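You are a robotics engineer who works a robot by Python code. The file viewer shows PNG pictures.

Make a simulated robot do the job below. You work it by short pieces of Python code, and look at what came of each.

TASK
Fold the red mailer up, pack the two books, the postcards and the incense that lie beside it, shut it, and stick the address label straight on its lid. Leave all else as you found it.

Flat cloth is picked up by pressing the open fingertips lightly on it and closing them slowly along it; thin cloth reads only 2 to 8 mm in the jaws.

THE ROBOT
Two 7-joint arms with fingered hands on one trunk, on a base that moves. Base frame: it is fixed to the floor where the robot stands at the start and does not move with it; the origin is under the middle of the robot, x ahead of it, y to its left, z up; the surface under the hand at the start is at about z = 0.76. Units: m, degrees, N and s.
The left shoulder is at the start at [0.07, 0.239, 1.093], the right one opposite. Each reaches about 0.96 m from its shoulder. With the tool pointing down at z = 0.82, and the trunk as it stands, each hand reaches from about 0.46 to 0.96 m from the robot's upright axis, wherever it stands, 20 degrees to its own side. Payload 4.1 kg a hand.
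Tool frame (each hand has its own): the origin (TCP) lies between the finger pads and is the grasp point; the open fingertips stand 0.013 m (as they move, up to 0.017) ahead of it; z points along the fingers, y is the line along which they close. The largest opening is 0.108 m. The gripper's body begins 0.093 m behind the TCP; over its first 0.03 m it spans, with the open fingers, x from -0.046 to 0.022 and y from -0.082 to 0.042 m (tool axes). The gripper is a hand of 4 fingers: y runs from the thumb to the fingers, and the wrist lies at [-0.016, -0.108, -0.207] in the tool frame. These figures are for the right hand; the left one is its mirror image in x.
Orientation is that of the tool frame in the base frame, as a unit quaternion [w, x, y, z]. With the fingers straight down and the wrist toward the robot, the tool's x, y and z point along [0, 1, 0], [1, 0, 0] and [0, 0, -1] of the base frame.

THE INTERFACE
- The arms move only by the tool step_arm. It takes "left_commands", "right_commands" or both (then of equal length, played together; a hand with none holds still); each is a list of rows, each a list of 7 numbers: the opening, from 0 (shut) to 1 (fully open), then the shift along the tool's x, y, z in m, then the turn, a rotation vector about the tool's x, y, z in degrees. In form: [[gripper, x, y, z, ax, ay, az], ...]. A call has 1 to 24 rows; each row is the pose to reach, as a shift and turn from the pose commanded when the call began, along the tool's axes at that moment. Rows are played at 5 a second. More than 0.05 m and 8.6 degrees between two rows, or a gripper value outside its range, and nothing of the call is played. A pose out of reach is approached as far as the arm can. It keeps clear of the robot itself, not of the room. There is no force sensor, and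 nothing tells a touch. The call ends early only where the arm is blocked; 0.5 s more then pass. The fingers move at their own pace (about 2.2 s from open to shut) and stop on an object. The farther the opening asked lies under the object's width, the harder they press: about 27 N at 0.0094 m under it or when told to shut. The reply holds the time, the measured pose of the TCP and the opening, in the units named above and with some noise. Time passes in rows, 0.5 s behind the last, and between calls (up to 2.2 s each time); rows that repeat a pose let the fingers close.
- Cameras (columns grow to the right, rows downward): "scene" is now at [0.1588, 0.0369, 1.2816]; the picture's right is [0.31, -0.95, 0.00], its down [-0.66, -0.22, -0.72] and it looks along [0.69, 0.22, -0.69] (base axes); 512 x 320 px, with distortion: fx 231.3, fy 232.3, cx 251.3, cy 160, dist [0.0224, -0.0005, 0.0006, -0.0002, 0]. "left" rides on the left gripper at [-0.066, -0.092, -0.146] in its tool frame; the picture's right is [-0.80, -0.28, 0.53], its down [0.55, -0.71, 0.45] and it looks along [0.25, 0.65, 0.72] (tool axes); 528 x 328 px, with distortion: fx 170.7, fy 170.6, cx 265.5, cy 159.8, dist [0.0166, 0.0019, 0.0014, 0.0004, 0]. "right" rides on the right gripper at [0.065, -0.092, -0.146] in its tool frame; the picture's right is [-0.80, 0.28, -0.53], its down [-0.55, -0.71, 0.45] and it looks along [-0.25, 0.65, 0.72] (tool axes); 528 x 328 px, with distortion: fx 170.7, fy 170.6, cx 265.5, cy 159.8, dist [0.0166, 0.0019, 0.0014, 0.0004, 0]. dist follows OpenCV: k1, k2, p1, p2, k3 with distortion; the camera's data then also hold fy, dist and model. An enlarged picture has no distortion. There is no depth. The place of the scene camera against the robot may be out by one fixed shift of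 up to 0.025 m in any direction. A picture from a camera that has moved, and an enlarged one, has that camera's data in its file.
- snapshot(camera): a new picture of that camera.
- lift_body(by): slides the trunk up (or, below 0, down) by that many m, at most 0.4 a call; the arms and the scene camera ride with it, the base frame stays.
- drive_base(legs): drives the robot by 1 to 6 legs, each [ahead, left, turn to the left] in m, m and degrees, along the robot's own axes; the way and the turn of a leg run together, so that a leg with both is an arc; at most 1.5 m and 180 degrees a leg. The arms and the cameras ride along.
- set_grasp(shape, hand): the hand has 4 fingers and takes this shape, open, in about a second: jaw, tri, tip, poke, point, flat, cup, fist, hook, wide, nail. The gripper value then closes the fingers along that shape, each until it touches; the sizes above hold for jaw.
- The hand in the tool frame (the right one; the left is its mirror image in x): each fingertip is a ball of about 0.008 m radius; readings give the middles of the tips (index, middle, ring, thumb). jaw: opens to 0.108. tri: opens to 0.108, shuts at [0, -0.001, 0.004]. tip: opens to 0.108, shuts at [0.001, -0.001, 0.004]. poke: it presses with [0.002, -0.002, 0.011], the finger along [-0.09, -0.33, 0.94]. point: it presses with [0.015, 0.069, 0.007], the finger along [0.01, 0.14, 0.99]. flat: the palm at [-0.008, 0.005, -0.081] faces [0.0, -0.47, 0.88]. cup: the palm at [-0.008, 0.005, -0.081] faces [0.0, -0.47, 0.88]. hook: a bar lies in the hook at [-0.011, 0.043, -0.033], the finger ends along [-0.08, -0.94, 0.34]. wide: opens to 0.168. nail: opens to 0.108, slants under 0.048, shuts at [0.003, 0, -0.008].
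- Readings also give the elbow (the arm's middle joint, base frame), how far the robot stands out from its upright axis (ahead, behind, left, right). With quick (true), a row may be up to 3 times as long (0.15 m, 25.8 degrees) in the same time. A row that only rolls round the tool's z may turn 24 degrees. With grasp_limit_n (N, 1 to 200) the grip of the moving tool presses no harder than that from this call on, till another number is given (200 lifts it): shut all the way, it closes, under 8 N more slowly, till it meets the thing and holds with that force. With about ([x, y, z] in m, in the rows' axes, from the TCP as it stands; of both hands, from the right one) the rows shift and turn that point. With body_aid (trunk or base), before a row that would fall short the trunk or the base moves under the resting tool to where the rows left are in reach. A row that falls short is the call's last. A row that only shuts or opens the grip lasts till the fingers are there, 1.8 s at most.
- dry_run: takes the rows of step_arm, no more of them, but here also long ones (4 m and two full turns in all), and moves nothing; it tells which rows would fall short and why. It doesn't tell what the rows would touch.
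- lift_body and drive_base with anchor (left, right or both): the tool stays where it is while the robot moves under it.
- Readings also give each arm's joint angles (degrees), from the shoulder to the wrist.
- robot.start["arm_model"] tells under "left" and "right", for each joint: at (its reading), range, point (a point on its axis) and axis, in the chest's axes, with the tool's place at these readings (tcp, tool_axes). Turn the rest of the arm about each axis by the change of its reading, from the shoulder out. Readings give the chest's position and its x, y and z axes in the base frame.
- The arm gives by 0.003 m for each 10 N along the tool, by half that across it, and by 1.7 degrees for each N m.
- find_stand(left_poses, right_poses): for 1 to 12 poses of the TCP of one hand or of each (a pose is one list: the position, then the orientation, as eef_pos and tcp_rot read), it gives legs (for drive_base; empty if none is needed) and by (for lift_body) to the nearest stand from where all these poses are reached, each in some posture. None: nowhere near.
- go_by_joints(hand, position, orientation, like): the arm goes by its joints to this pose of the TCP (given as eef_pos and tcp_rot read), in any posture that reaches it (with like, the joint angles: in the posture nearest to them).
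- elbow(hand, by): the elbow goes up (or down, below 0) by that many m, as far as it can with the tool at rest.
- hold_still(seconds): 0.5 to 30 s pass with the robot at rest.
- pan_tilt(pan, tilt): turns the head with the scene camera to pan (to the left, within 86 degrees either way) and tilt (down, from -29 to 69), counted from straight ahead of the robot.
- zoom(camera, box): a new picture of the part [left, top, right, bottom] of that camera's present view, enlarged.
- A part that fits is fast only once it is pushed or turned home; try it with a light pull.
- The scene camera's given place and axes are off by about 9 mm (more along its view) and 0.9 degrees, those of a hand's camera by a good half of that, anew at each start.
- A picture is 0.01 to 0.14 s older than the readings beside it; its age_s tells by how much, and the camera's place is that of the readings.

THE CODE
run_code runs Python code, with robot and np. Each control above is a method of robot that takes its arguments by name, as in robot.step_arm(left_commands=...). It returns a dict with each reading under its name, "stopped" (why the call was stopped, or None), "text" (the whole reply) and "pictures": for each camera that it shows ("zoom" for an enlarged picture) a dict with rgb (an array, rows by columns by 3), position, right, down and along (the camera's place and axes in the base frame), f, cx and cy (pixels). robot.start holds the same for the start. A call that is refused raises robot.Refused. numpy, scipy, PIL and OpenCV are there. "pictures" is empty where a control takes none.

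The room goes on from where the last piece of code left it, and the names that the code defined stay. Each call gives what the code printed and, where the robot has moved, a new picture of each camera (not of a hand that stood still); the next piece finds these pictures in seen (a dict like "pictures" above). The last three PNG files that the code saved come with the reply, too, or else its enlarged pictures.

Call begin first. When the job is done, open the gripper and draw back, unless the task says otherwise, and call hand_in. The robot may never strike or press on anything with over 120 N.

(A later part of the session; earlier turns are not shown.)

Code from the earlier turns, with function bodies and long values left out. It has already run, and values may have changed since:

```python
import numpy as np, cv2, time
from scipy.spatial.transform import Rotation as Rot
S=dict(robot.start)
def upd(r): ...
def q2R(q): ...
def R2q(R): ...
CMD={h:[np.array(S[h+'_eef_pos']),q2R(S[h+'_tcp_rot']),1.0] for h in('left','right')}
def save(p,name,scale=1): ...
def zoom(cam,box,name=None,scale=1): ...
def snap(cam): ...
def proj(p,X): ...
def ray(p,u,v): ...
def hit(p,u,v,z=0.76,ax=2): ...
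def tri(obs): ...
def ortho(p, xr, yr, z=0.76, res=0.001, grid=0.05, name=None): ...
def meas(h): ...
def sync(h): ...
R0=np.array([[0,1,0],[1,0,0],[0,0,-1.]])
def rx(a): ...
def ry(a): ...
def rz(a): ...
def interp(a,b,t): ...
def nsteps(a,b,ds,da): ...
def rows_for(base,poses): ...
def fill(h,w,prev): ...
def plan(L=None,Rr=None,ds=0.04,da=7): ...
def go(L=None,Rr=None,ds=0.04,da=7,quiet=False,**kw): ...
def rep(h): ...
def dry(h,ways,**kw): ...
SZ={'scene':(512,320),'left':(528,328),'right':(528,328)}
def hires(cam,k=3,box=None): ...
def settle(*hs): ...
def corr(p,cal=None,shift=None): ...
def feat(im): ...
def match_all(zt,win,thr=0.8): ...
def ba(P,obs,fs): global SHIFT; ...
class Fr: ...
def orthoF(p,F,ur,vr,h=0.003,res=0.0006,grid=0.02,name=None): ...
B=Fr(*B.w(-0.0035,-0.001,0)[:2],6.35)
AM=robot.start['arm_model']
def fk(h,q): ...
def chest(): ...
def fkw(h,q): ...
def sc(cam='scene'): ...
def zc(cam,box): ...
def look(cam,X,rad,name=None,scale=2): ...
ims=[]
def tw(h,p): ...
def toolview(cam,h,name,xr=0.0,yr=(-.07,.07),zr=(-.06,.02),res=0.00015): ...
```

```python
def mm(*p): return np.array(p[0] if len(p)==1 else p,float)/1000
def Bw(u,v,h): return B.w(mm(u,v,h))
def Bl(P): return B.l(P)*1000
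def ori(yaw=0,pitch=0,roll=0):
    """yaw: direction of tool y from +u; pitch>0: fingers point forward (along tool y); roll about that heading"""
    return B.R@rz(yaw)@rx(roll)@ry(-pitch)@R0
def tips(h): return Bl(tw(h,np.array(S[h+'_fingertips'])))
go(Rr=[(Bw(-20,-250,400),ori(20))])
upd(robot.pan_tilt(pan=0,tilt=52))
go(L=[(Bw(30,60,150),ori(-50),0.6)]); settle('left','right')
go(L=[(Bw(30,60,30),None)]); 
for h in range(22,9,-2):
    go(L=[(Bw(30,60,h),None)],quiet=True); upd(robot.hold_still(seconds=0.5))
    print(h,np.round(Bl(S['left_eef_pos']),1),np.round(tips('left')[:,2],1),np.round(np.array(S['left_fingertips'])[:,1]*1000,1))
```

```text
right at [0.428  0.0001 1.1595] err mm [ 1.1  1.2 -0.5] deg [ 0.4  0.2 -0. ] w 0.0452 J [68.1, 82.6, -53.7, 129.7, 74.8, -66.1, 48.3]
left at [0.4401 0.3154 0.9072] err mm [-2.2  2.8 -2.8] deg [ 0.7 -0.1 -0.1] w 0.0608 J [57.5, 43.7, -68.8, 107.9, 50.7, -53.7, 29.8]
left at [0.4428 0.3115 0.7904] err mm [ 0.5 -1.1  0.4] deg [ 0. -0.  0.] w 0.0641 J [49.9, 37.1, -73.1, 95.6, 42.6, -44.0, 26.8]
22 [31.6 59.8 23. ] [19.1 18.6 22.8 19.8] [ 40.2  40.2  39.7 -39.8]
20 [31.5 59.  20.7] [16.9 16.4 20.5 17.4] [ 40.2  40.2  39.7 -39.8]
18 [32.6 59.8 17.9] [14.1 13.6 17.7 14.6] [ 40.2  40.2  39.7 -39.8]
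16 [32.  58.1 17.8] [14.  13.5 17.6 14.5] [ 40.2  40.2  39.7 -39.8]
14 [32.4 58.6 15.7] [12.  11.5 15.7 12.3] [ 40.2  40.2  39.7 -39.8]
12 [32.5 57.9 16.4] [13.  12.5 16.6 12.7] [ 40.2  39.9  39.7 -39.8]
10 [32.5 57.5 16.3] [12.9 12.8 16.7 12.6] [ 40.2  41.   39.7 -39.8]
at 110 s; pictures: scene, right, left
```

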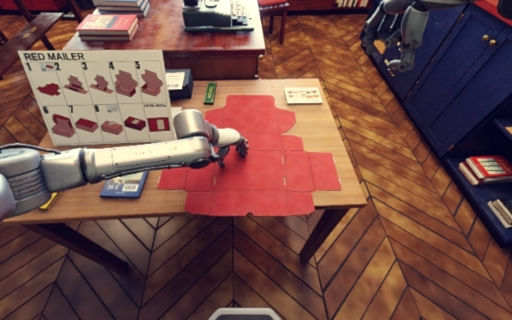

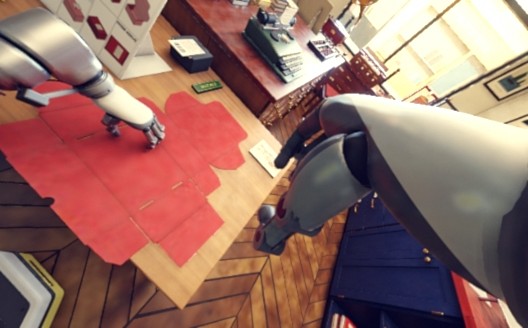

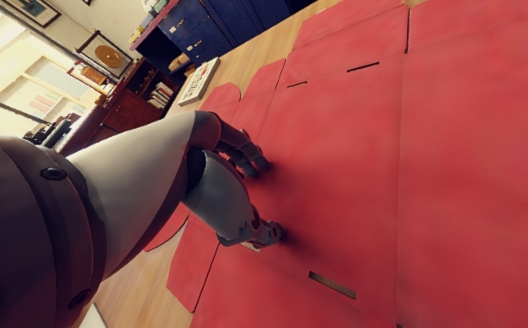

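```python
go(L=[(Bw(30,60,12),None)],quiet=True)
TH={'right':np.array([-0.003,-0.031,-0.009]),'left':np.array([0.003,-0.031,-0.009])}
IX={'right':np.array([0.001,0.0305,-0.007]),'left':np.array([-0.001,0.0305,-0.007])}
def at(P,R,tp,g=None): return (Bw(*P)-R@tp,R,g)
Rf=ori(30,35)
def arcF(th,r=72,off=10,v=-70):
    t=np.radians(th); return (-83-r*np.cos(t)-off*np.sin(t),v,3+r*np.sin(t)-off*np.cos(t))
w=[at((-200,-90,120),Rf,TH['right']),at((-195,-85,-14),Rf,TH['right']),at((-158,-70,-14),Rf,TH['right'])]
dry('right',w+[at(arcF(t),Rf,TH['right']) for t in(30,60,90,120)])
```

```text
every row is in reach
right fingertips at the last pose, as now bent (base frame): [[0.411, 0.208, 0.864], [0.374, 0.167, 0.88], [0.378, 0.149, 0.886], [0.371, 0.175, 0.83]]
at 111 s; pictures: scene
```

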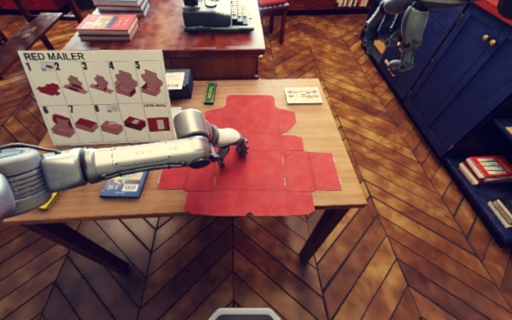

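```python
go(Rr=w[:1]); settle('right')
go(Rr=w[1:2]); print(tips('right'))
```

```text
right at [0.2544 0.1584 0.8912] err mm [ 1.3 -0.2  0.8] deg [-0.1 -0.1 -0.1] w 0.0452 J [42.0, 58.1, -103.6, 130.6, -51.0, -63.6, 107.8]
right at [0.258  0.1645 0.7544] err mm [ 0.4  0.4 -2. ] deg [-0.  -0.2  0. ] w 0.0452 J [35.2, 48.5, -104.7, 105.8, -63.7, -58.6, 123.3]
[[-152.0479  -55.3413   17.8971]
 [-192.4335  -92.0213   34.0785]
 [-191.4018 -110.1206   39.6174]
 [-194.5804  -84.7071  -16.2726]]
at 116 s; pictures: scene, right
```

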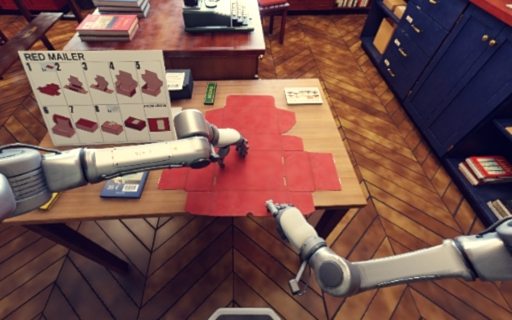

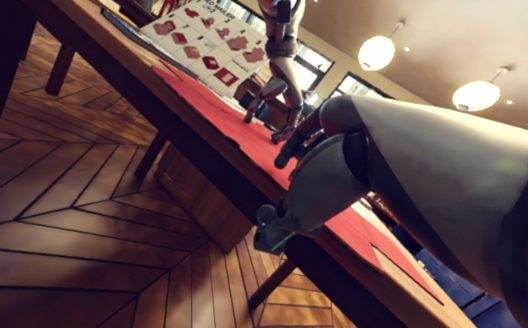

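```python
go(Rr=w[2:3],ds=0.015)
go(Rr=[at(arcF(t),Rf,TH['right']) for t in range(0,46,9)],ds=0.015)
look('scene',Bw(-80,0,30),0.25,'a.png')
go(Rr=[at((-200,-90,20),Rf,TH['right']),at((-230,-130,60),Rf,TH['right'])],ds=0.02)
look('scene',Bw(-80,0,30),0.25,'b.png')
```

```text
right at [0.2923 0.1846 0.7549] err mm [-0.4  1.5 -1.5] deg [-0.  -0.2  0. ] w 0.0452 J [38.1, 46.1, -103.2, 102.6, -60.1, -56.0, 123.7]
right at [0.3093 0.1847 0.8154] err mm [-0.3 -0.3 -1.8] deg [ 0.1 -0.2 -0. ] w 0.0471 J [42.0, 50.2, -101.3, 111.9, -53.0, -56.1, 117.1]
right at [0.227  0.1156 0.8308] err mm [-0.8  0.1  0.4] deg [-0.  -0.2  0. ] w 0.0451 J [35.6, 60.8, -106.2, 122.2, -64.3, -60.4, 118.6]
at 122 s; pictures: scene, right, a.png, b.png
```

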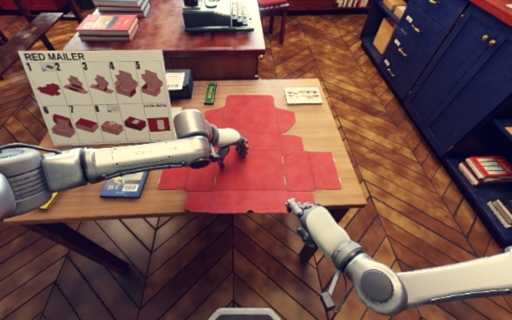

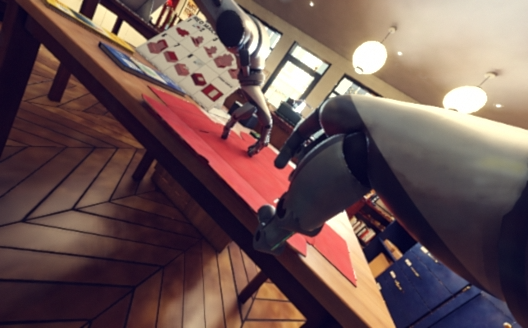

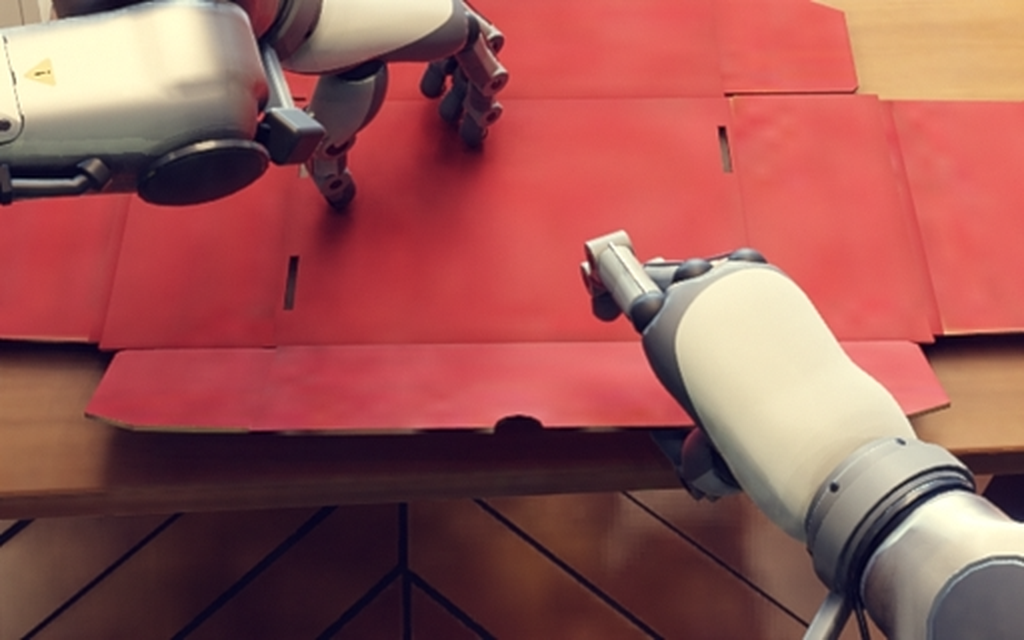

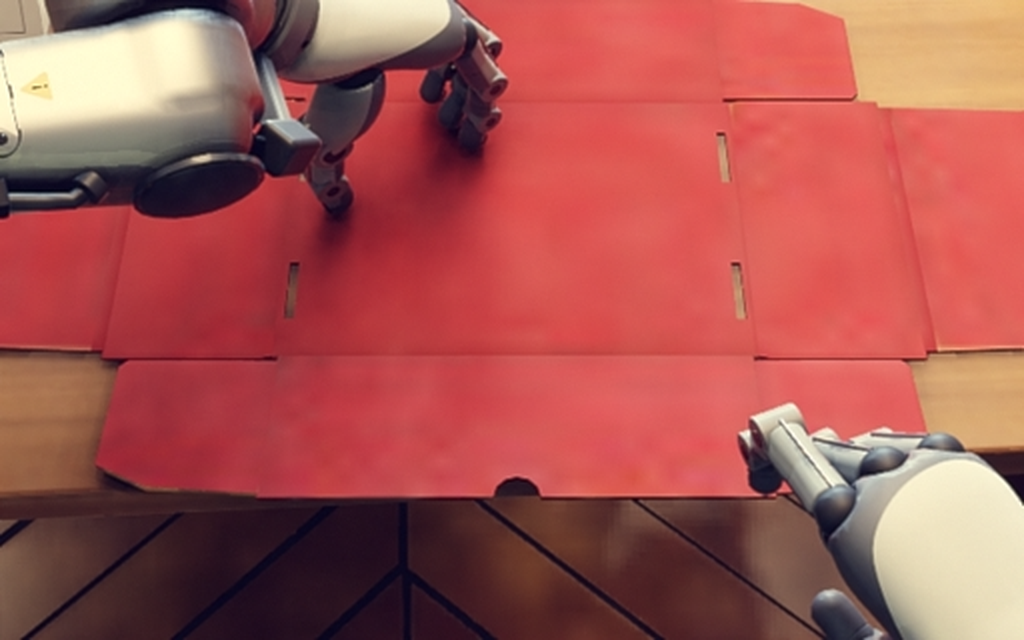

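```python
def T_(R=np.eye(3),t=(0,0,0)):
    M=np.eye(4);M[:3,:3]=R;M[:3,3]=t;return M
def hinge(p,ax,a):
    R=Rot.from_rotvec(np.array(ax,float)*np.radians(a)).as_matrix(); p=np.array([p[0],p[1],HZ]); return T_(R,p-R@p)
HZ=3.0
A=dict(F=0,K=0,FL=0,FR=0,KL=0,KR=0,SL=0,SR=0,PL=0,PR=0,IL=0,IR=0,D=0,DL=0,DR=0,T=0)
def panels(A):
    T={};G={}
    T['B']=np.eye(4); G['B']=[(-83,-120.5),(-83,120.5),(83,120.5),(83,-120.5)]
    T['F']=hinge((-83,0),(0,1,0),A['F']); G['F']=[(-83,-119.5),(-83,119.5),(-167,119.5),(-167,10),(-157,0),(-167,-10),(-167,-119.5)]
    T['K']=hinge((83,0),(0,-1,0),A['K']); G['K']=[(83,-119.5),(83,119.5),(166,119.5),(166,-119.5)]
    T['D']=T['K']@hinge((166,0),(0,-1,0),A['D']); G['D']=[(166,-111.5),(166,111.5),(327,111.5),(327,-111.5)]
    T['T']=T['D']@hinge((327,0),(0,-1,0),A['T']); G['T']=[(327,-106),(327,106),(385,106),(399,100),(405,86),(405,-86),(399,-100),(385,-106)]
    for n,s in(('L',1),('R',-1)):
        def m(l): return [(a,s*b) for a,b in l]
        T['F'+n]=T['F']@hinge((0,s*119.5),(s,0,0),A['F'+n]); G['F'+n]=m([(-86,119.5),(-86,197.5),(-148,197.5),(-161,173),(-165,119.5)])
        T['K'+n]=T['K']@hinge((0,s*119.5),(s,0,0),A['K'+n]); G['K'+n]=m([(86,119.5),(86,197),(148,197),(160,173),(164,119.5)])
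        T['S'+n]=hinge((0,s*120.5),(s,0,0),A['S'+n]); G['S'+n]=m([(-83,120.5),(-83,207),(83,207),(83,120.5)])
        T['P'+n]=T['S'+n]@hinge((0,s*207),(s,0,0),A['P'+n]); G['P'+n]=m([(-80,207),(-80,213),(79,213),(79,207)])
        T['I'+n]=T['P'+n]@hinge((0,s*213),(s,0,0),A['I'+n]); G['I'+n]=m([(-80,213),(-77,295),(76,295),(79,213)])
        T['D'+n]=T['D']@hinge((0,s*111.5),(s,0,0),A['D'+n]); G['D'+n]=m([(168,111.5),(172,130),(187,150),(210,170),(236,185),(294,185),(320,111.5)])
    return T,G
def pp(n,u,v,off=0,A_=None):
    """point of panel n (flat coords), off mm out of its inner face; in B mm"""
    T,_=panels(A if A_ is None else A_); return (T[n]@np.array([u,v,HZ+off,1]))[:3]
def overlay(p,A_=None,name=None,scale=2,only=None,F=None):
    T,G=panels(A if A_ is None else A_); F=F or B
    im=cv2.resize(p['rgb'],None,fx=scale,fy=scale,interpolation=cv2.INTER_CUBIC)
    for n in G:
        if only and n not in only: continue
        P=np.array([T[n]@np.array([a,b,HZ,1]) for a,b in G[n]])[:,:3]
        uv=(proj(p,F.w(P/1000))+.5)*scale-.5
        if np.isfinite(uv).all() and np.abs(uv).max()<2e4: cv2.polylines(im,[np.round(uv*16).astype(np.int32)],True,(0,255,255),1,cv2.LINE_AA,4)
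    if name: save(im,name)
    return im
def angle_of(p,uv,n,key,pt,rng=(-10,190),A_=None):
    best=[]
    for a in np.arange(rng[0],rng[1],0.5):
        A2=dict(A if A_ is None else A_);A2[key]=a; best.append((np.linalg.norm(proj(p,Bw(*pp(n,*pt,A_=A2)))[0]-uv),a))
    return min(best)
z=look('scene',Bw(-80,0,30),0.3)
A['F']=15
overlay(z,name='a.png')
z2=look('right',Bw(-80,0,30),0.25); overlay(z2,name='b.png')
```

```text
at 122 s; pictures: a.png, b.png
```

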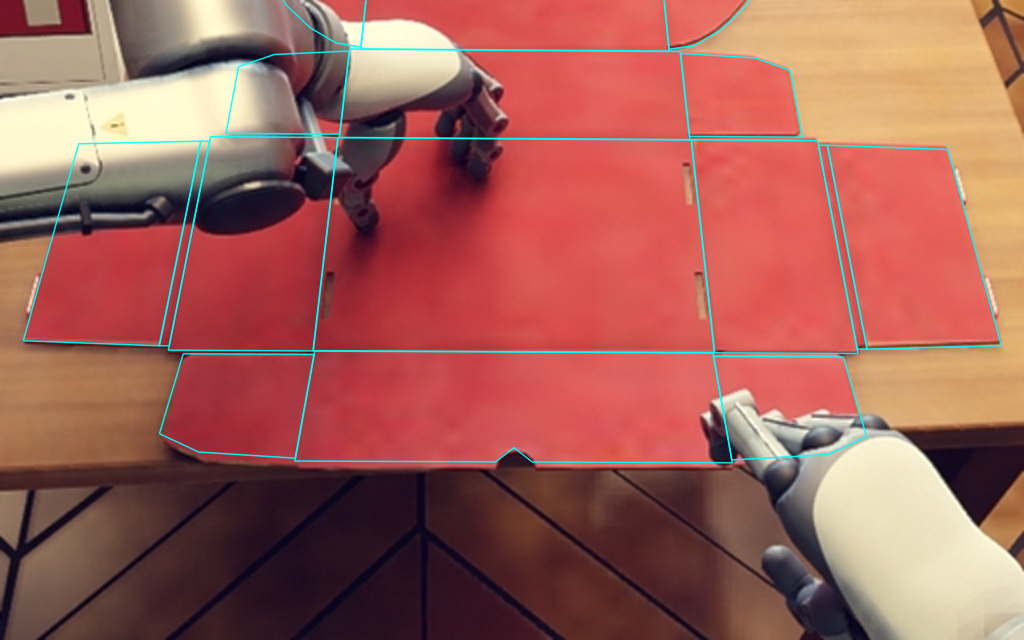

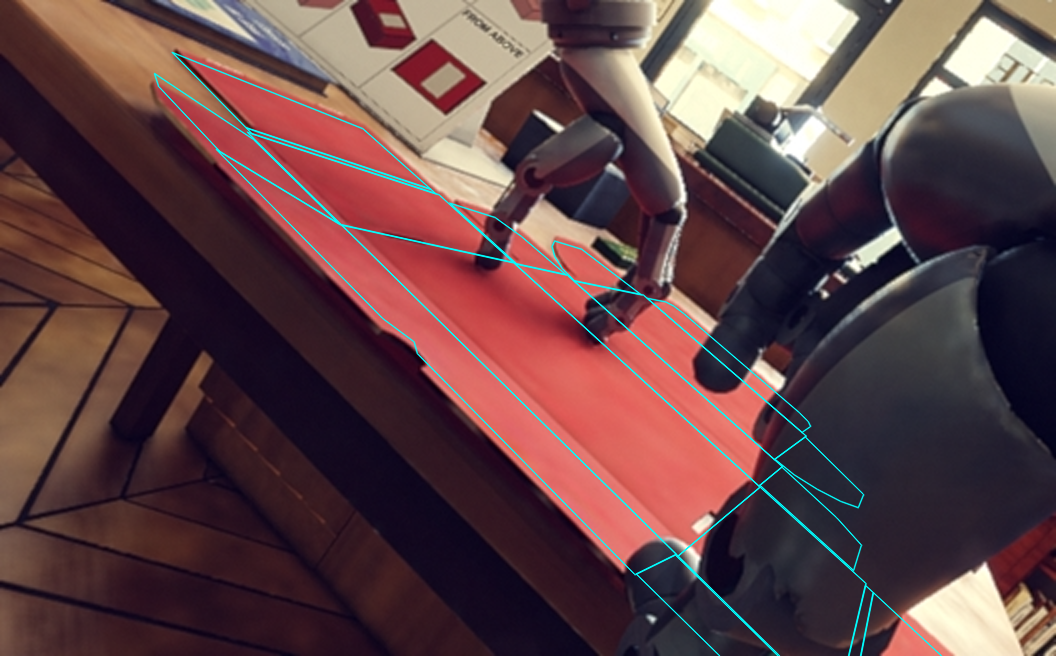

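```python
go(L=[(Bw(30,60,30),None)],quiet=True)
go(L=[(Bw(0,55,30),ori(-80))]); settle('left')
go(L=[(Bw(0,55,11.5),None)],ds=0.01)
go(Rr=[at((-200,-90,0),Rf,TH['right']),at(arcF(0),Rf,TH['right'])],ds=0.02,quiet=True)
go(Rr=[at(arcF(t),Rf,TH['right']) for t in range(9,91,9)],ds=0.015)
A['F']=90; overlay(look('left',Bw(-80,0,30),0.25),name='a.png')
go(Rr=[at(arcF(t),Rf,TH['right']) for t in range(81,17,-9)]+[at((-210,-100,40),Rf,TH['right'])],ds=0.02)
A['F']=55; overlay(look('scene',Bw(-80,0,30),0.25),name='b.png'); overlay(look('right',Bw(-80,0,30),0.25),name='c.png')
```

```text
left at [0.4134 0.3025 0.7908] err mm [ 0.3 -1.8  0.8] deg [ 0.  -0.1  0.2] w 0.0659 J [59.9, 39.6, -81.6, 94.0, 79.0, -35.9, -17.3]
left at [0.414  0.3023 0.7751] err mm [ 0.9 -2.   3.6] deg [-0.3 -0.2 -0.2] w 0.0653 J [59.5, 38.9, -83.0, 92.5, 79.2, -33.9, -18.4]
right at [0.3568 0.1902 0.8439] err mm [-0.5 -0.1 -1.5] deg [ 0.1 -0.1  0. ] w 0.0445 J [47.0, 51.4, -99.0, 111.1, -47.4, -51.7, 117.1]
right at [0.2445 0.1488 0.8098] err mm [ 0.2  1.3 -0.6] deg [ 0.  -0.1  0.1] w 0.0455 J [36.4, 54.8, -104.8, 117.6, -60.9, -60.4, 117.2]
at 134 s; pictures: scene, right, left, a.png, b.png, c.png
```

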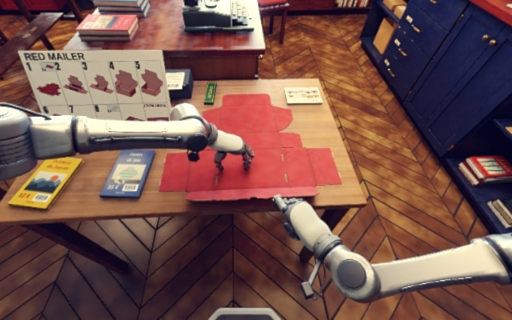

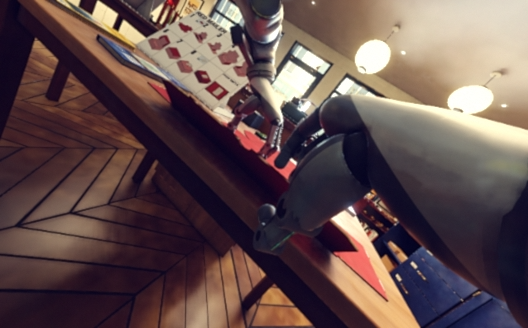

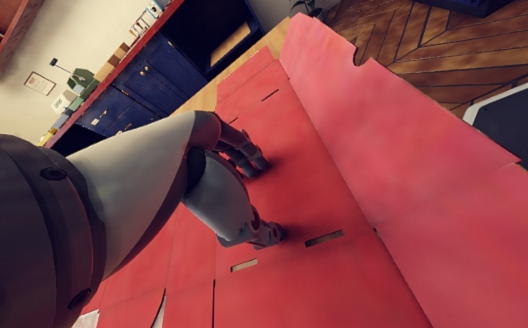

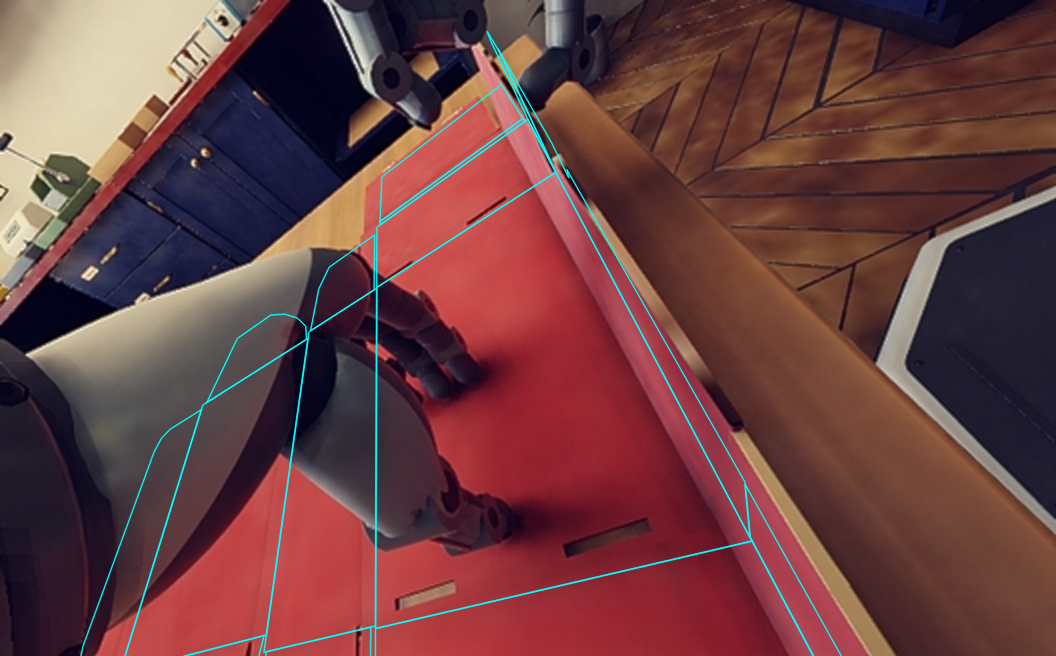

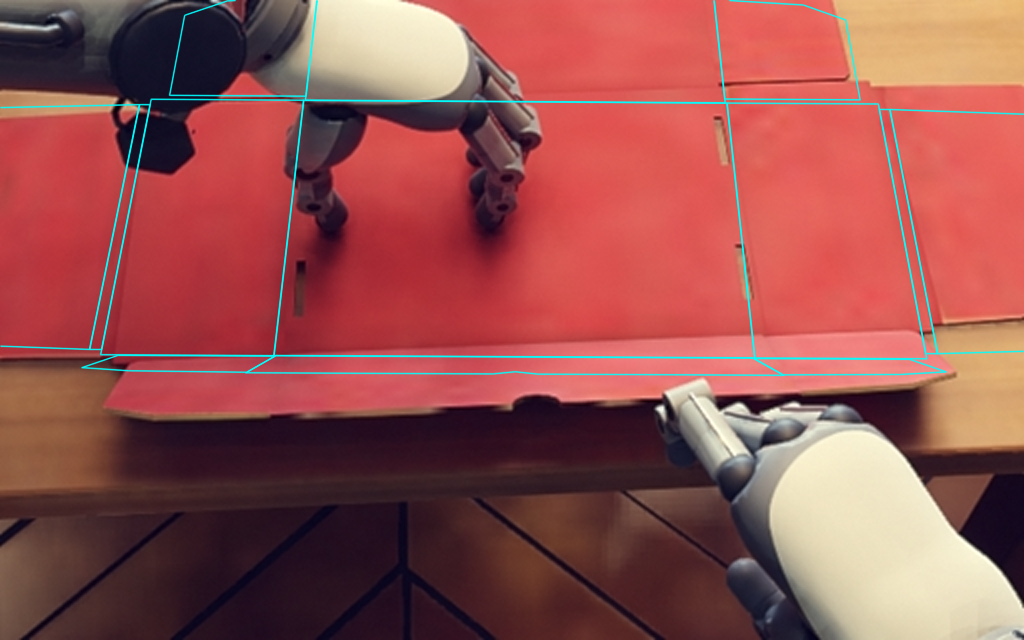

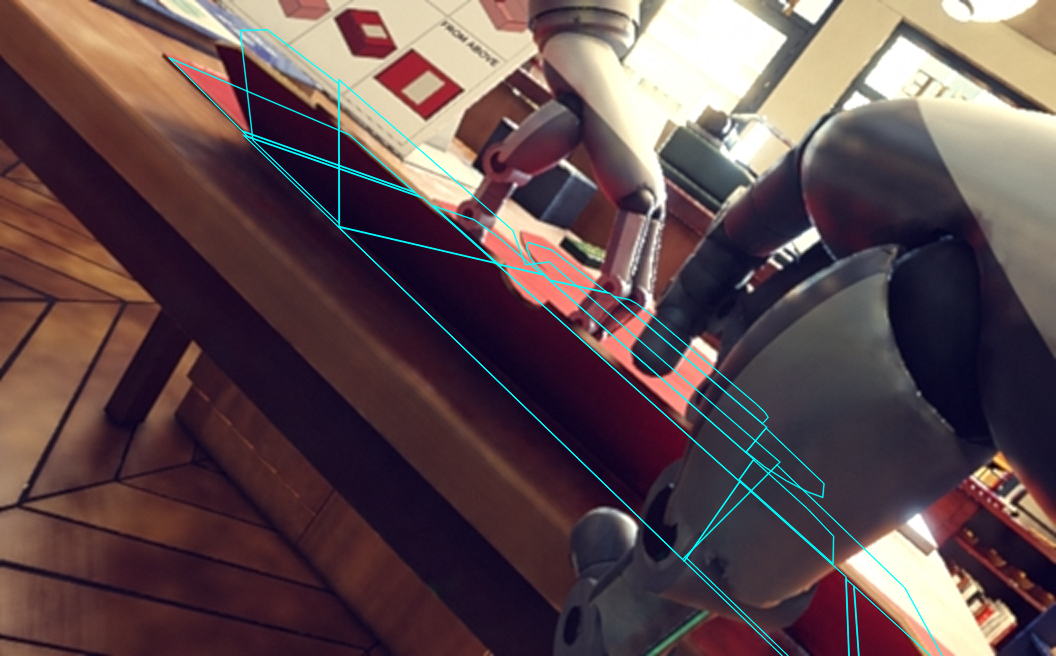

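```python
from matplotlib.path import Path as MPath
```

```text
Traceback (most recent call last):
  File "code25", line 2, in <module>
    from matplotlib.path import Path as MPath
ModuleNotFoundError: No module named 'matplotlib'
at 134 s; pictures: none, as the robot has not moved
```

```python
def inpoly(P,poly):
    x,y=P[:,0:1],P[:,1:2]; a=np.array(poly,float); b=np.roll(a,-1,0)
    with np.errstate(all='ignore'):
        c=((a[:,1]>y)!=(b[:,1]>y))&(x<(b[:,0]-a[:,0])*(y-a[:,1])/(b[:,1]-a[:,1])+a[:,0])
    return c.sum(1)%2==1
_,G0=panels(A)
ES={}
for n,g in G0.items():
    pts=[];tg=[];w_=[]
    polys=[g]+([[(a,s*113.5),(a,s*117.5),(b,s*117.5),(b,s*113.5)] for s in(1,-1) for a,b in((27,60),(-61,-27))] if n=='B' else [])
    for k,g in enumerate(polys):
        for a,b in zip(g,g[1:]+g[:1]):
            a=np.array(a,float);b=np.array(b,float);L=np.linalg.norm(b-a); m=max(1,int(L/(7 if k==0 else 3)))
            for j in range(m): pts.append(a+(b-a)*(j+.5)/m); tg.append((b-a)/L)
    ES[n]=(np.c_[pts,np.full(len(pts),HZ)],np.c_[tg,np.zeros(len(tg))])
def prep(p,sig):
    lab=cv2.cvtColor(p['rgb'],cv2.COLOR_RGB2LAB).astype(np.float32); lab[...,0]*=0.6
    lab=cv2.GaussianBlur(lab,(0,0),sig)
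    return cv2.Sobel(lab,-1,1,0)/8*sig,cv2.Sobel(lab,-1,0,1)/8*sig
def score(ps,gs,A_,F,only=None,cap=5):
    T,G=panels(A_); names=[n for n in ES if not only or n in only]
    P=np.vstack([ES[n][0]@T[n][:3,:3].T+T[n][:3,3] for n in names]); D=np.vstack([ES[n][1]@T[n][:3,:3].T for n in names])
    own=np.concatenate([[n]*len(ES[n][0]) for n in names]); tot=0
    for p,(gx,gy) in zip(ps,gs):
        C=F.l(p['position'])*1000; vis=np.ones(len(P),bool)
        for n in G:
            Ri=T[n][:3,:3]; c=(C-T[n][:3,3])@Ri; q=(P-T[n][:3,3])@Ri
            with np.errstate(all='ignore'): t=(HZ-q[:,2])/(c[2]-q[:,2])
            s=(t>0.01)&(t<1)&(own!=n)
            if s.any(): vis[np.where(s)[0][inpoly((q+(c-q)*t[:,None])[s],G[n])]]=False
        uv=proj(p,F.w(P/1000)); d=proj(p,F.w((P+D)/1000))-uv; ln=np.linalg.norm(d,axis=1); d/=ln[:,None]+1e-9
        uv=np.nan_to_num(uv,nan=-9).astype(np.float32)
        a=cv2.remap(gx,uv[None,:,0],uv[None,:,1],cv2.INTER_LINEAR)[0]; b=cv2.remap(gy,uv[None,:,0],uv[None,:,1],cv2.INTER_LINEAR)[0]
        gn=np.linalg.norm(a*-d[:,1:2]+b*d[:,0:1],axis=1); gt=np.linalg.norm(a*d[:,0:1]+b*d[:,1:2],axis=1)
        tot+=np.nansum(cap*np.tanh(np.maximum(gn-2*gt,0)/cap)*vis)
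    return tot
def fit(ps,keys=(),pose=True,span=25,pspan=1,only=None):
    global B
    if isinstance(ps,dict): ps=[ps]
    x=dict(A); x.update(u=0,v=0,a=0)
    def mk(x): return Fr(*B.w(x['u']/1000,x['v']/1000,0)[:2],B.a+x['a'])
    for sig,sc_ in((3,1),(2,.4),(1.2,.15)):
        gs=[prep(p,sig) for p in ps]
        for it in range(2):
            for k in(['a','u','v'] if pose else [])+list(keys):
                rg={'a':4*pspan,'u':12*pspan,'v':12*pspan}.get(k,span)*sc_*(1 if it==0 else .5)
                cand=x[k]+np.linspace(-rg,rg,17)
                x[k]=float(cand[np.argmax([score(ps,gs,{**x,k:c},mk({**x,k:c}),only) for c in cand])])
    B=mk(x)
    for k in keys: A[k]=round(x[k],1)
    print('moved',np.round([x['u'],x['v'],x['a']],1),'B',B.o[:2],round(B.a,2),{k:A[k] for k in keys})
A['F']=42
z=look('scene',Bw(80,0,30),0.42); z2=look('right',Bw(-80,0,30),0.25); z3=look('left',Bw(-80,0,30),0.25)
t=time.time(); fit([z,z2,z3],['F']); print(time.time()-t)
overlay(z,name='a.png'); overlay(z3,name='b.png')
```

```text
moved [ 9.6 -2.1  3.2] B [0.4289 0.2486] 9.52 {'F': 41.4}
3.2030575275421143
at 134 s; pictures: a.png, b.png
```

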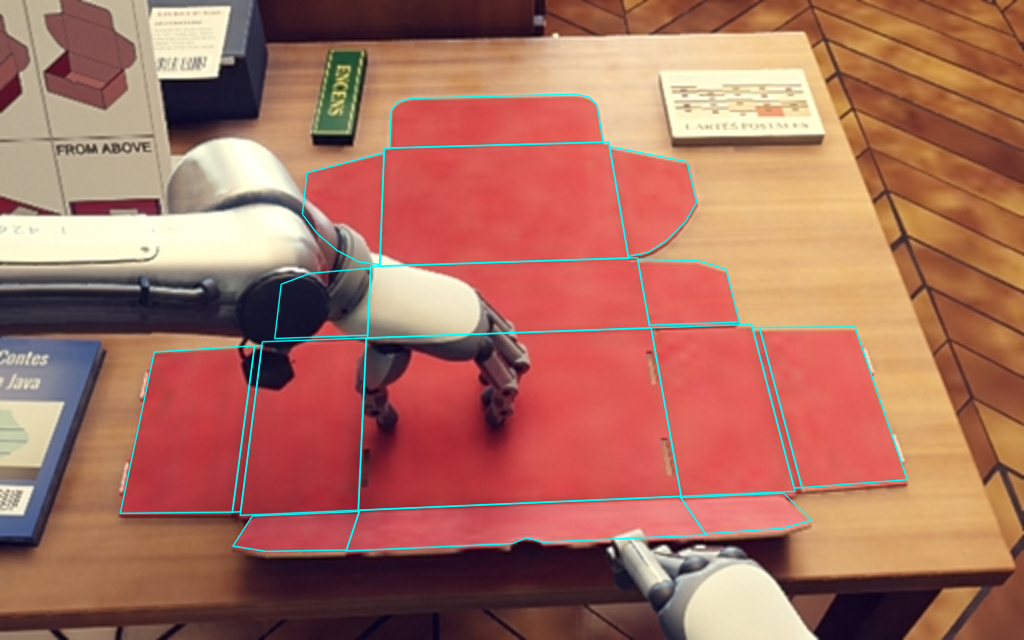

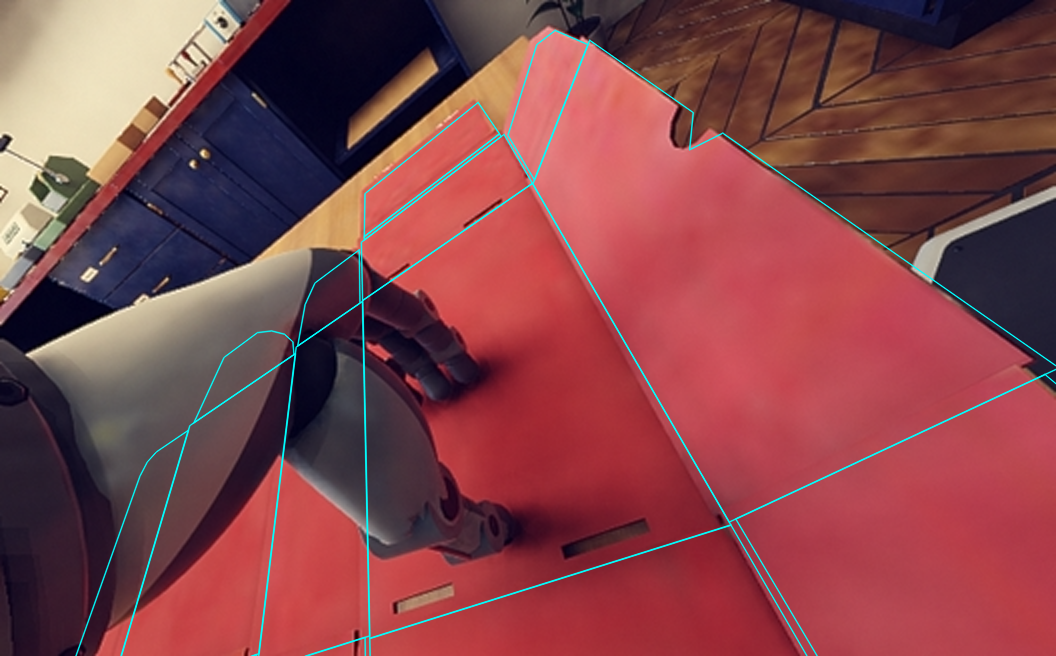

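```python
PT={'right':np.array([0.0151,0.0677,-0.0009]),'left':np.array([-0.0151,0.0677,-0.0009])}
def here(h,dz=0,du=0,dv=0): return CMD[h][0]+B.R@mm(du,dv,dz)
go(L=[(here('left',20),None)],quiet=True)
go(L=[(Bw(30,0,32),ori(-85),1.0)]+[(None,None,1.0)]*3); settle('left')
go(L=[(Bw(30,0,10),None)],ds=0.01)
go(Rr=[(here('right',40,-40,0),None)],quiet=True)
upd(robot.set_grasp(shape='point',hand='right')); CMD['right'][2]=1.0
Rp=ori(25,45)
def onp(n,key,ang,u,v,off=-11):
    return pp(n,u,v,off,{**A,key:ang})
go(Rr=[at(onp('F','F',20,-165,-25,-25),Rp,PT['right'])]); settle('right')
print(tips('right'))
```

```text
left at [0.4586 0.2534 0.7914] err mm [ 0.1 -0.2 -0.6] deg [-0.1  0.1 -0.3] w 0.1059 J [63.8, 30.0, -80.3, 81.0, 87.4, -38.5, -25.9]
left at [0.4574 0.2531 0.7737] err mm [-1.1 -0.5  3.7] deg [-0.8 -0.3  0. ] w 0.1049 J [62.1, 28.7, -79.9, 78.5, 87.9, -37.6, -29.0]
right at [0.2351 0.1576 0.7195] err mm [-1.3  0.7  0.5] deg [ 0.  -0.1 -0.2] w 0.0 J [29.0, 43.8, -105.0, 93.8, -78.9, -66.7, 134.6]
[[-168.9756  -23.7563    8.285 ]
 [-245.3628  -87.8667   -2.3256]
 [-244.9996 -105.7763   -1.0163]
 [-207.6718  -45.9022    3.6321]]
at 143 s; pictures: scene, right, left
```

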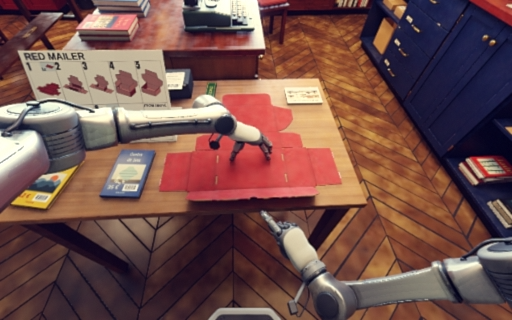

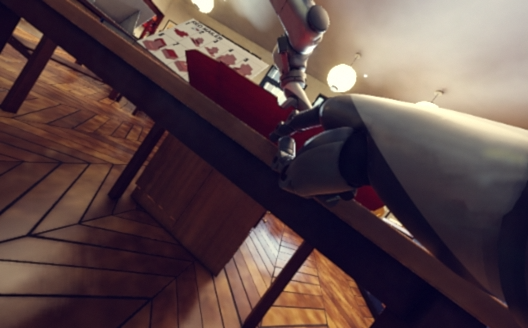

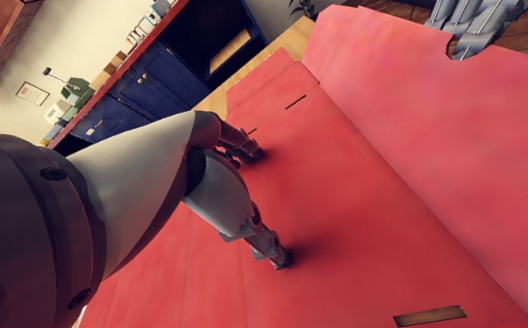

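```python
def views(X,rad,cams=('scene','left','right')): return [look(c,X,rad) for c in cams]
go(Rr=[at(onp('F','F',t,-155,-25),Rp,PT['right']) for t in range(30,141,10)],ds=0.015)
print(tips('right')[0],onp('F','F',140,-155,-25))
A['F']=138; zs=views(Bw(0,0,30),0.35,('scene','left')); fit(zs,['F'],span=15); overlay(zs[0],name='a.png')
go(Rr=[at(onp('F','F',t,-155,-25),Rp,PT['right']) for t in range(130,49,-10)]+[at((-200,-80,110),Rp,PT['right'])],ds=0.02)
A['F']=85; zs=views(Bw(0,0,30),0.35); fit(zs,['F'],span=25); overlay(zs[0],name='b.png'); overlay(zs[1],name='c.png')
```

```text
right at [0.3675 0.1788 0.7691] err mm [-0.7 -0.2 -0.1] deg [ 0.3 -0.5  0.6] w 0.0 J [41.0, 44.8, -100.4, 90.7, -71.3, -55.9, 139.1]
[-34.7537 -24.3205  61.249 ] [-34.9155 -25.      57.7072]
moved [ 0.2 -0.1 -0.9] B [0.4291 0.2486] 8.66 {'F': 136.9}
right at [0.2138 0.0999 0.8202] err mm [ 0.7 -0.2 -1.3] deg [-0.   0.   0.3] w 0.0 J [30.4, 59.6, -106.0, 114.9, -79.8, -67.0, 128.6]
moved [ 3.   0.  -0.1] B [0.4321 0.249 ] 8.56 {'F': 74.2}
at 149 s; pictures: scene, right, a.png, b.png, c.png
```

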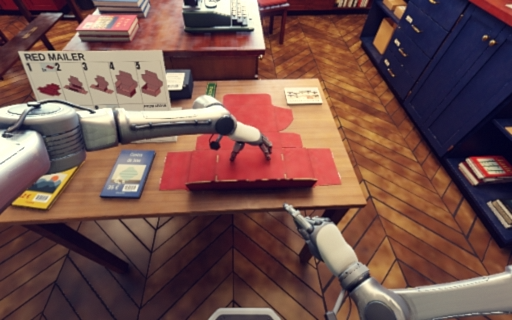

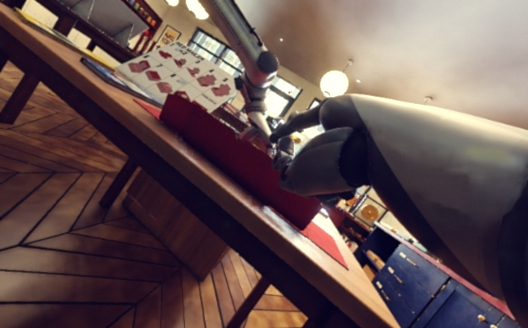

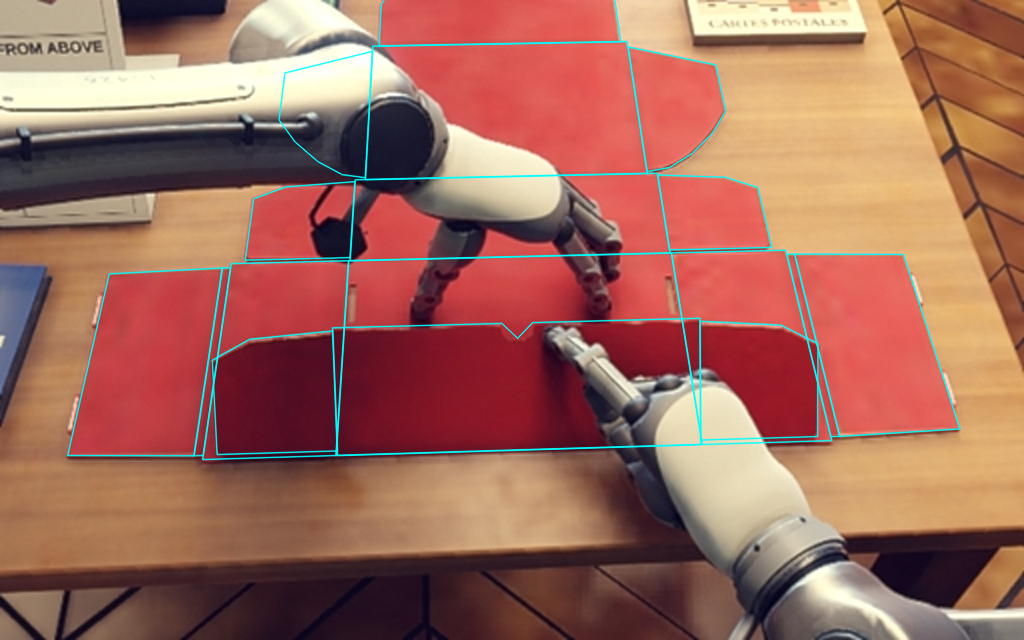

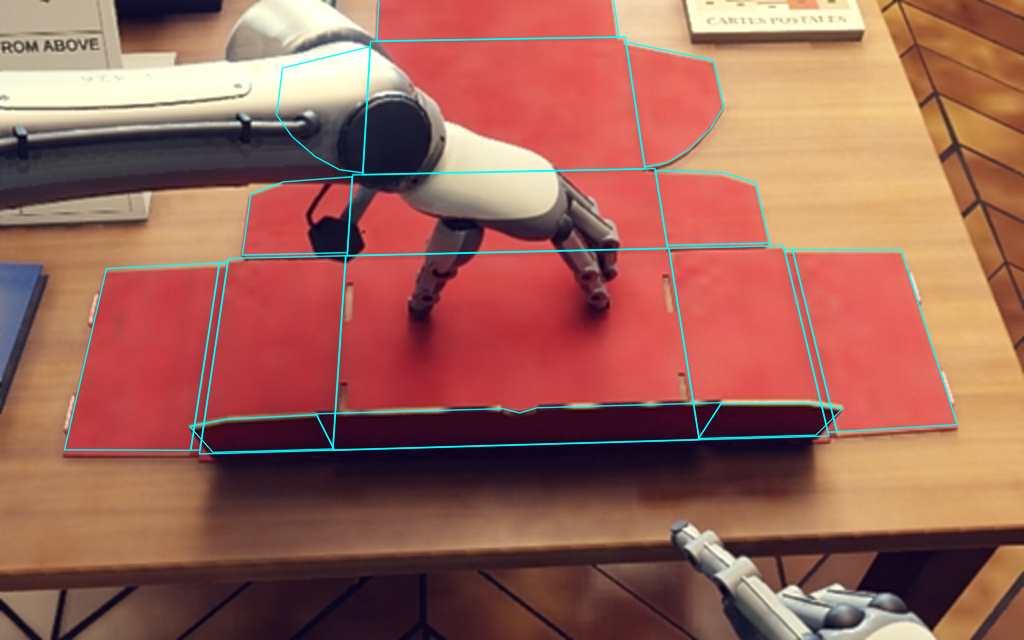

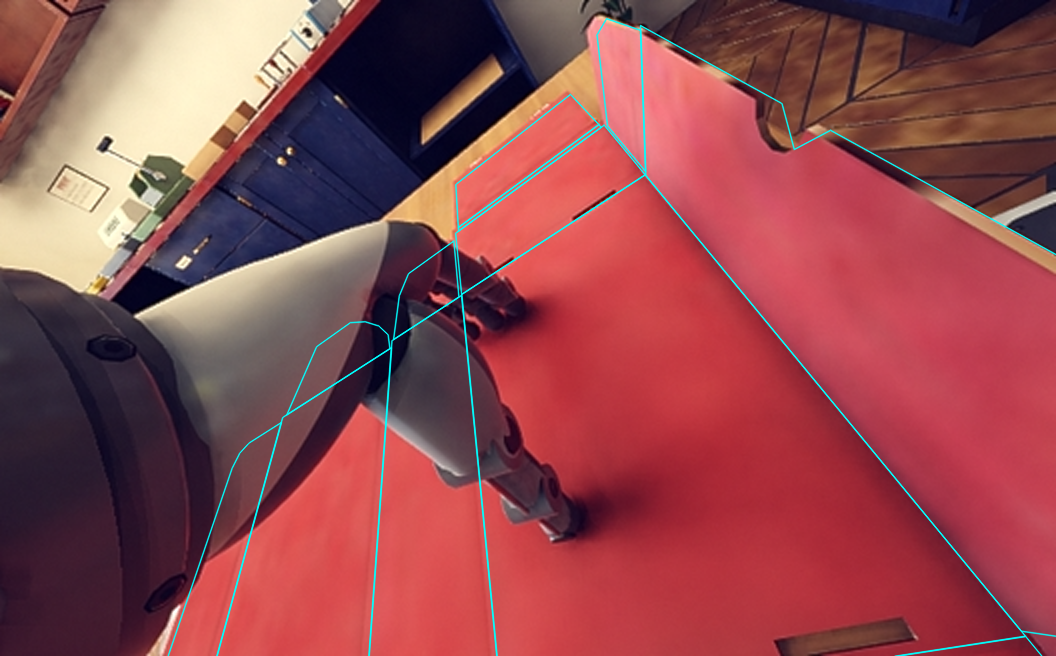

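```python
upd(robot.hold_still(seconds=15))
zs=views(Bw(0,0,30),0.35); fit(zs,['F'],span=15,pose=False)
go(Rr=[at(onp('F','F',t,-155,-25),Rp,PT['right']) for t in range(60,141,10)],ds=0.015)
upd(robot.hold_still(seconds=15))
go(Rr=[at(onp('F','F',t,-155,-25),Rp,PT['right']) for t in range(130,49,-10)]+[at((-200,-80,110),Rp,PT['right'])],ds=0.02)
zs=views(Bw(0,0,30),0.35); fit(zs,['F'],span=20); overlay(zs[0],name='b.png')
upd(robot.hold_still(seconds=15))
zs=views(Bw(0,0,30),0.35); fit(zs,['F'],span=15,pose=False)
```

```text
moved [0 0 0] B [0.4321 0.249 ] 8.56 {'F': 76.0}
right at [0.3701 0.178  0.7694] err mm [-0.8 -1.9  0.2] deg [ 0.2 -0.5  0.5] w 0.0 J [40.9, 44.7, -99.9, 90.4, -71.4, -55.3, 139.3]
right at [0.2165 0.1004 0.8194] err mm [ 0.6 -0.5 -2.1] deg [-0.  -0.1  0.2] w 0.0002 J [30.8, 59.6, -106.0, 114.8, -79.5, -66.8, 128.7]
moved [-3.7  0.   0.2] B [0.4285 0.2485] 8.76 {'F': 59.0}
moved [0 0 0] B [0.4285 0.2485] 8.76 {'F': 58.7}
at 201 s; pictures: scene, right, b.png
```

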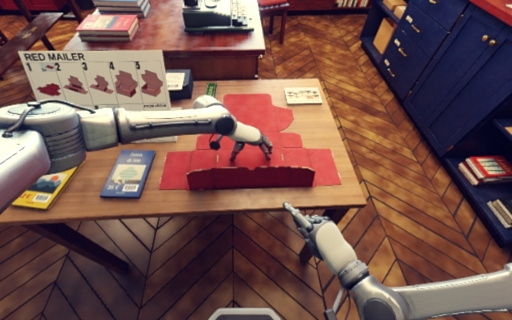

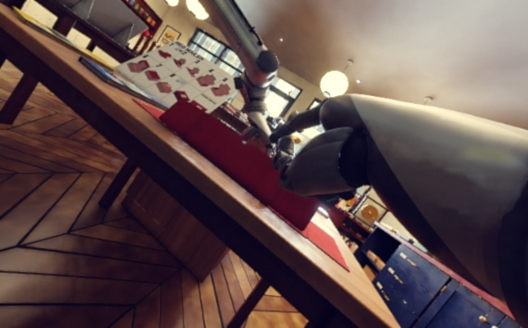

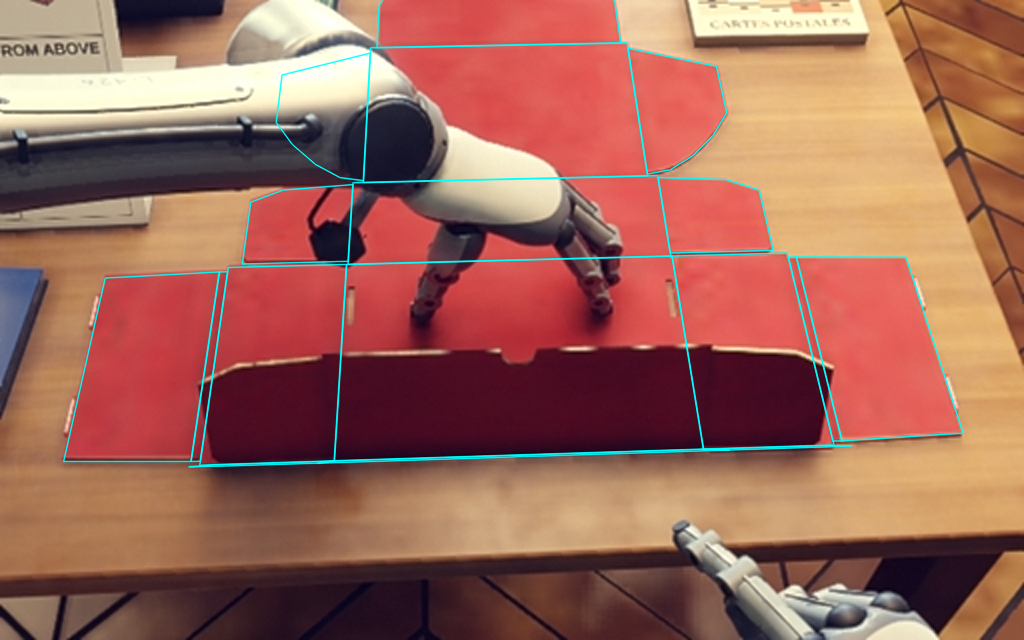

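```python
A['F']=105
fit(zs,['F'],span=20); overlay(zs[0],name='a.png'); overlay(zs[1],name='b.png')
```

```text
moved [ 1.2 -0.2 -0.2] B [0.4297 0.2485] 8.59 {'F': 105.2}
at 201 s; pictures: a.png, b.png
```

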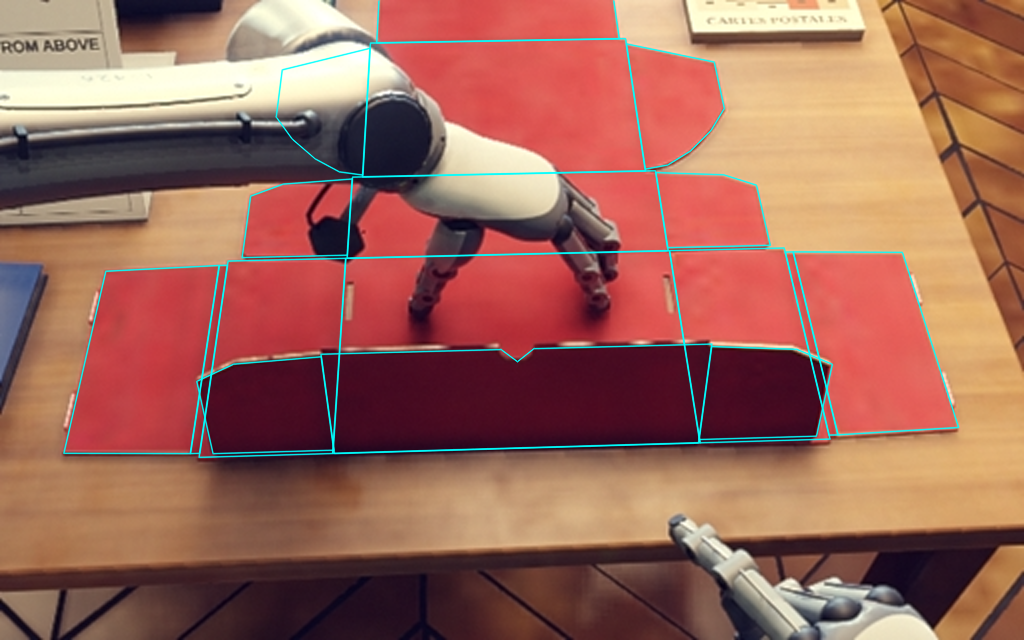

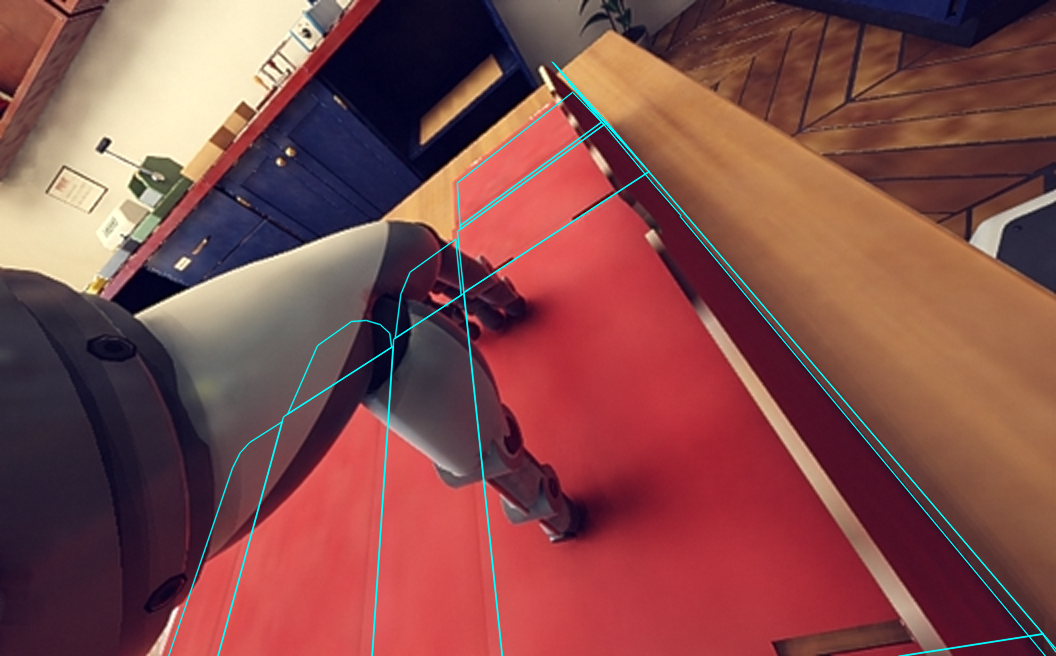

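```python
def scan(p,key,rng,only=None):
    gs=[prep(p,1.2)]; an=np.arange(*rng); s=np.array([score([p],gs,{**A,key:a},B,only) for a in an]); o=np.argsort(-s)[:5]
    print(p['cam'],key,[(float(an[i]),int(s[i])) for i in o])
for z in zs: scan(z,'F',(85,135,1),['F','FL','FR'])
A['F']=111; overlay(zs[0],name='a.png'); overlay(zs[1],name='b.png'); overlay(zs[2],name='c.png')
```

```text
scene F [(106.0, 474), (105.0, 468), (107.0, 464), (104.0, 453), (110.0, 442)]
left F [(105.0, 440), (106.0, 384), (104.0, 368), (107.0, 348), (111.0, 334)]
right F [(107.0, 405), (106.0, 405), (103.0, 403), (105.0, 400), (102.0, 398)]
at 201 s; pictures: a.png, b.png, c.png
```

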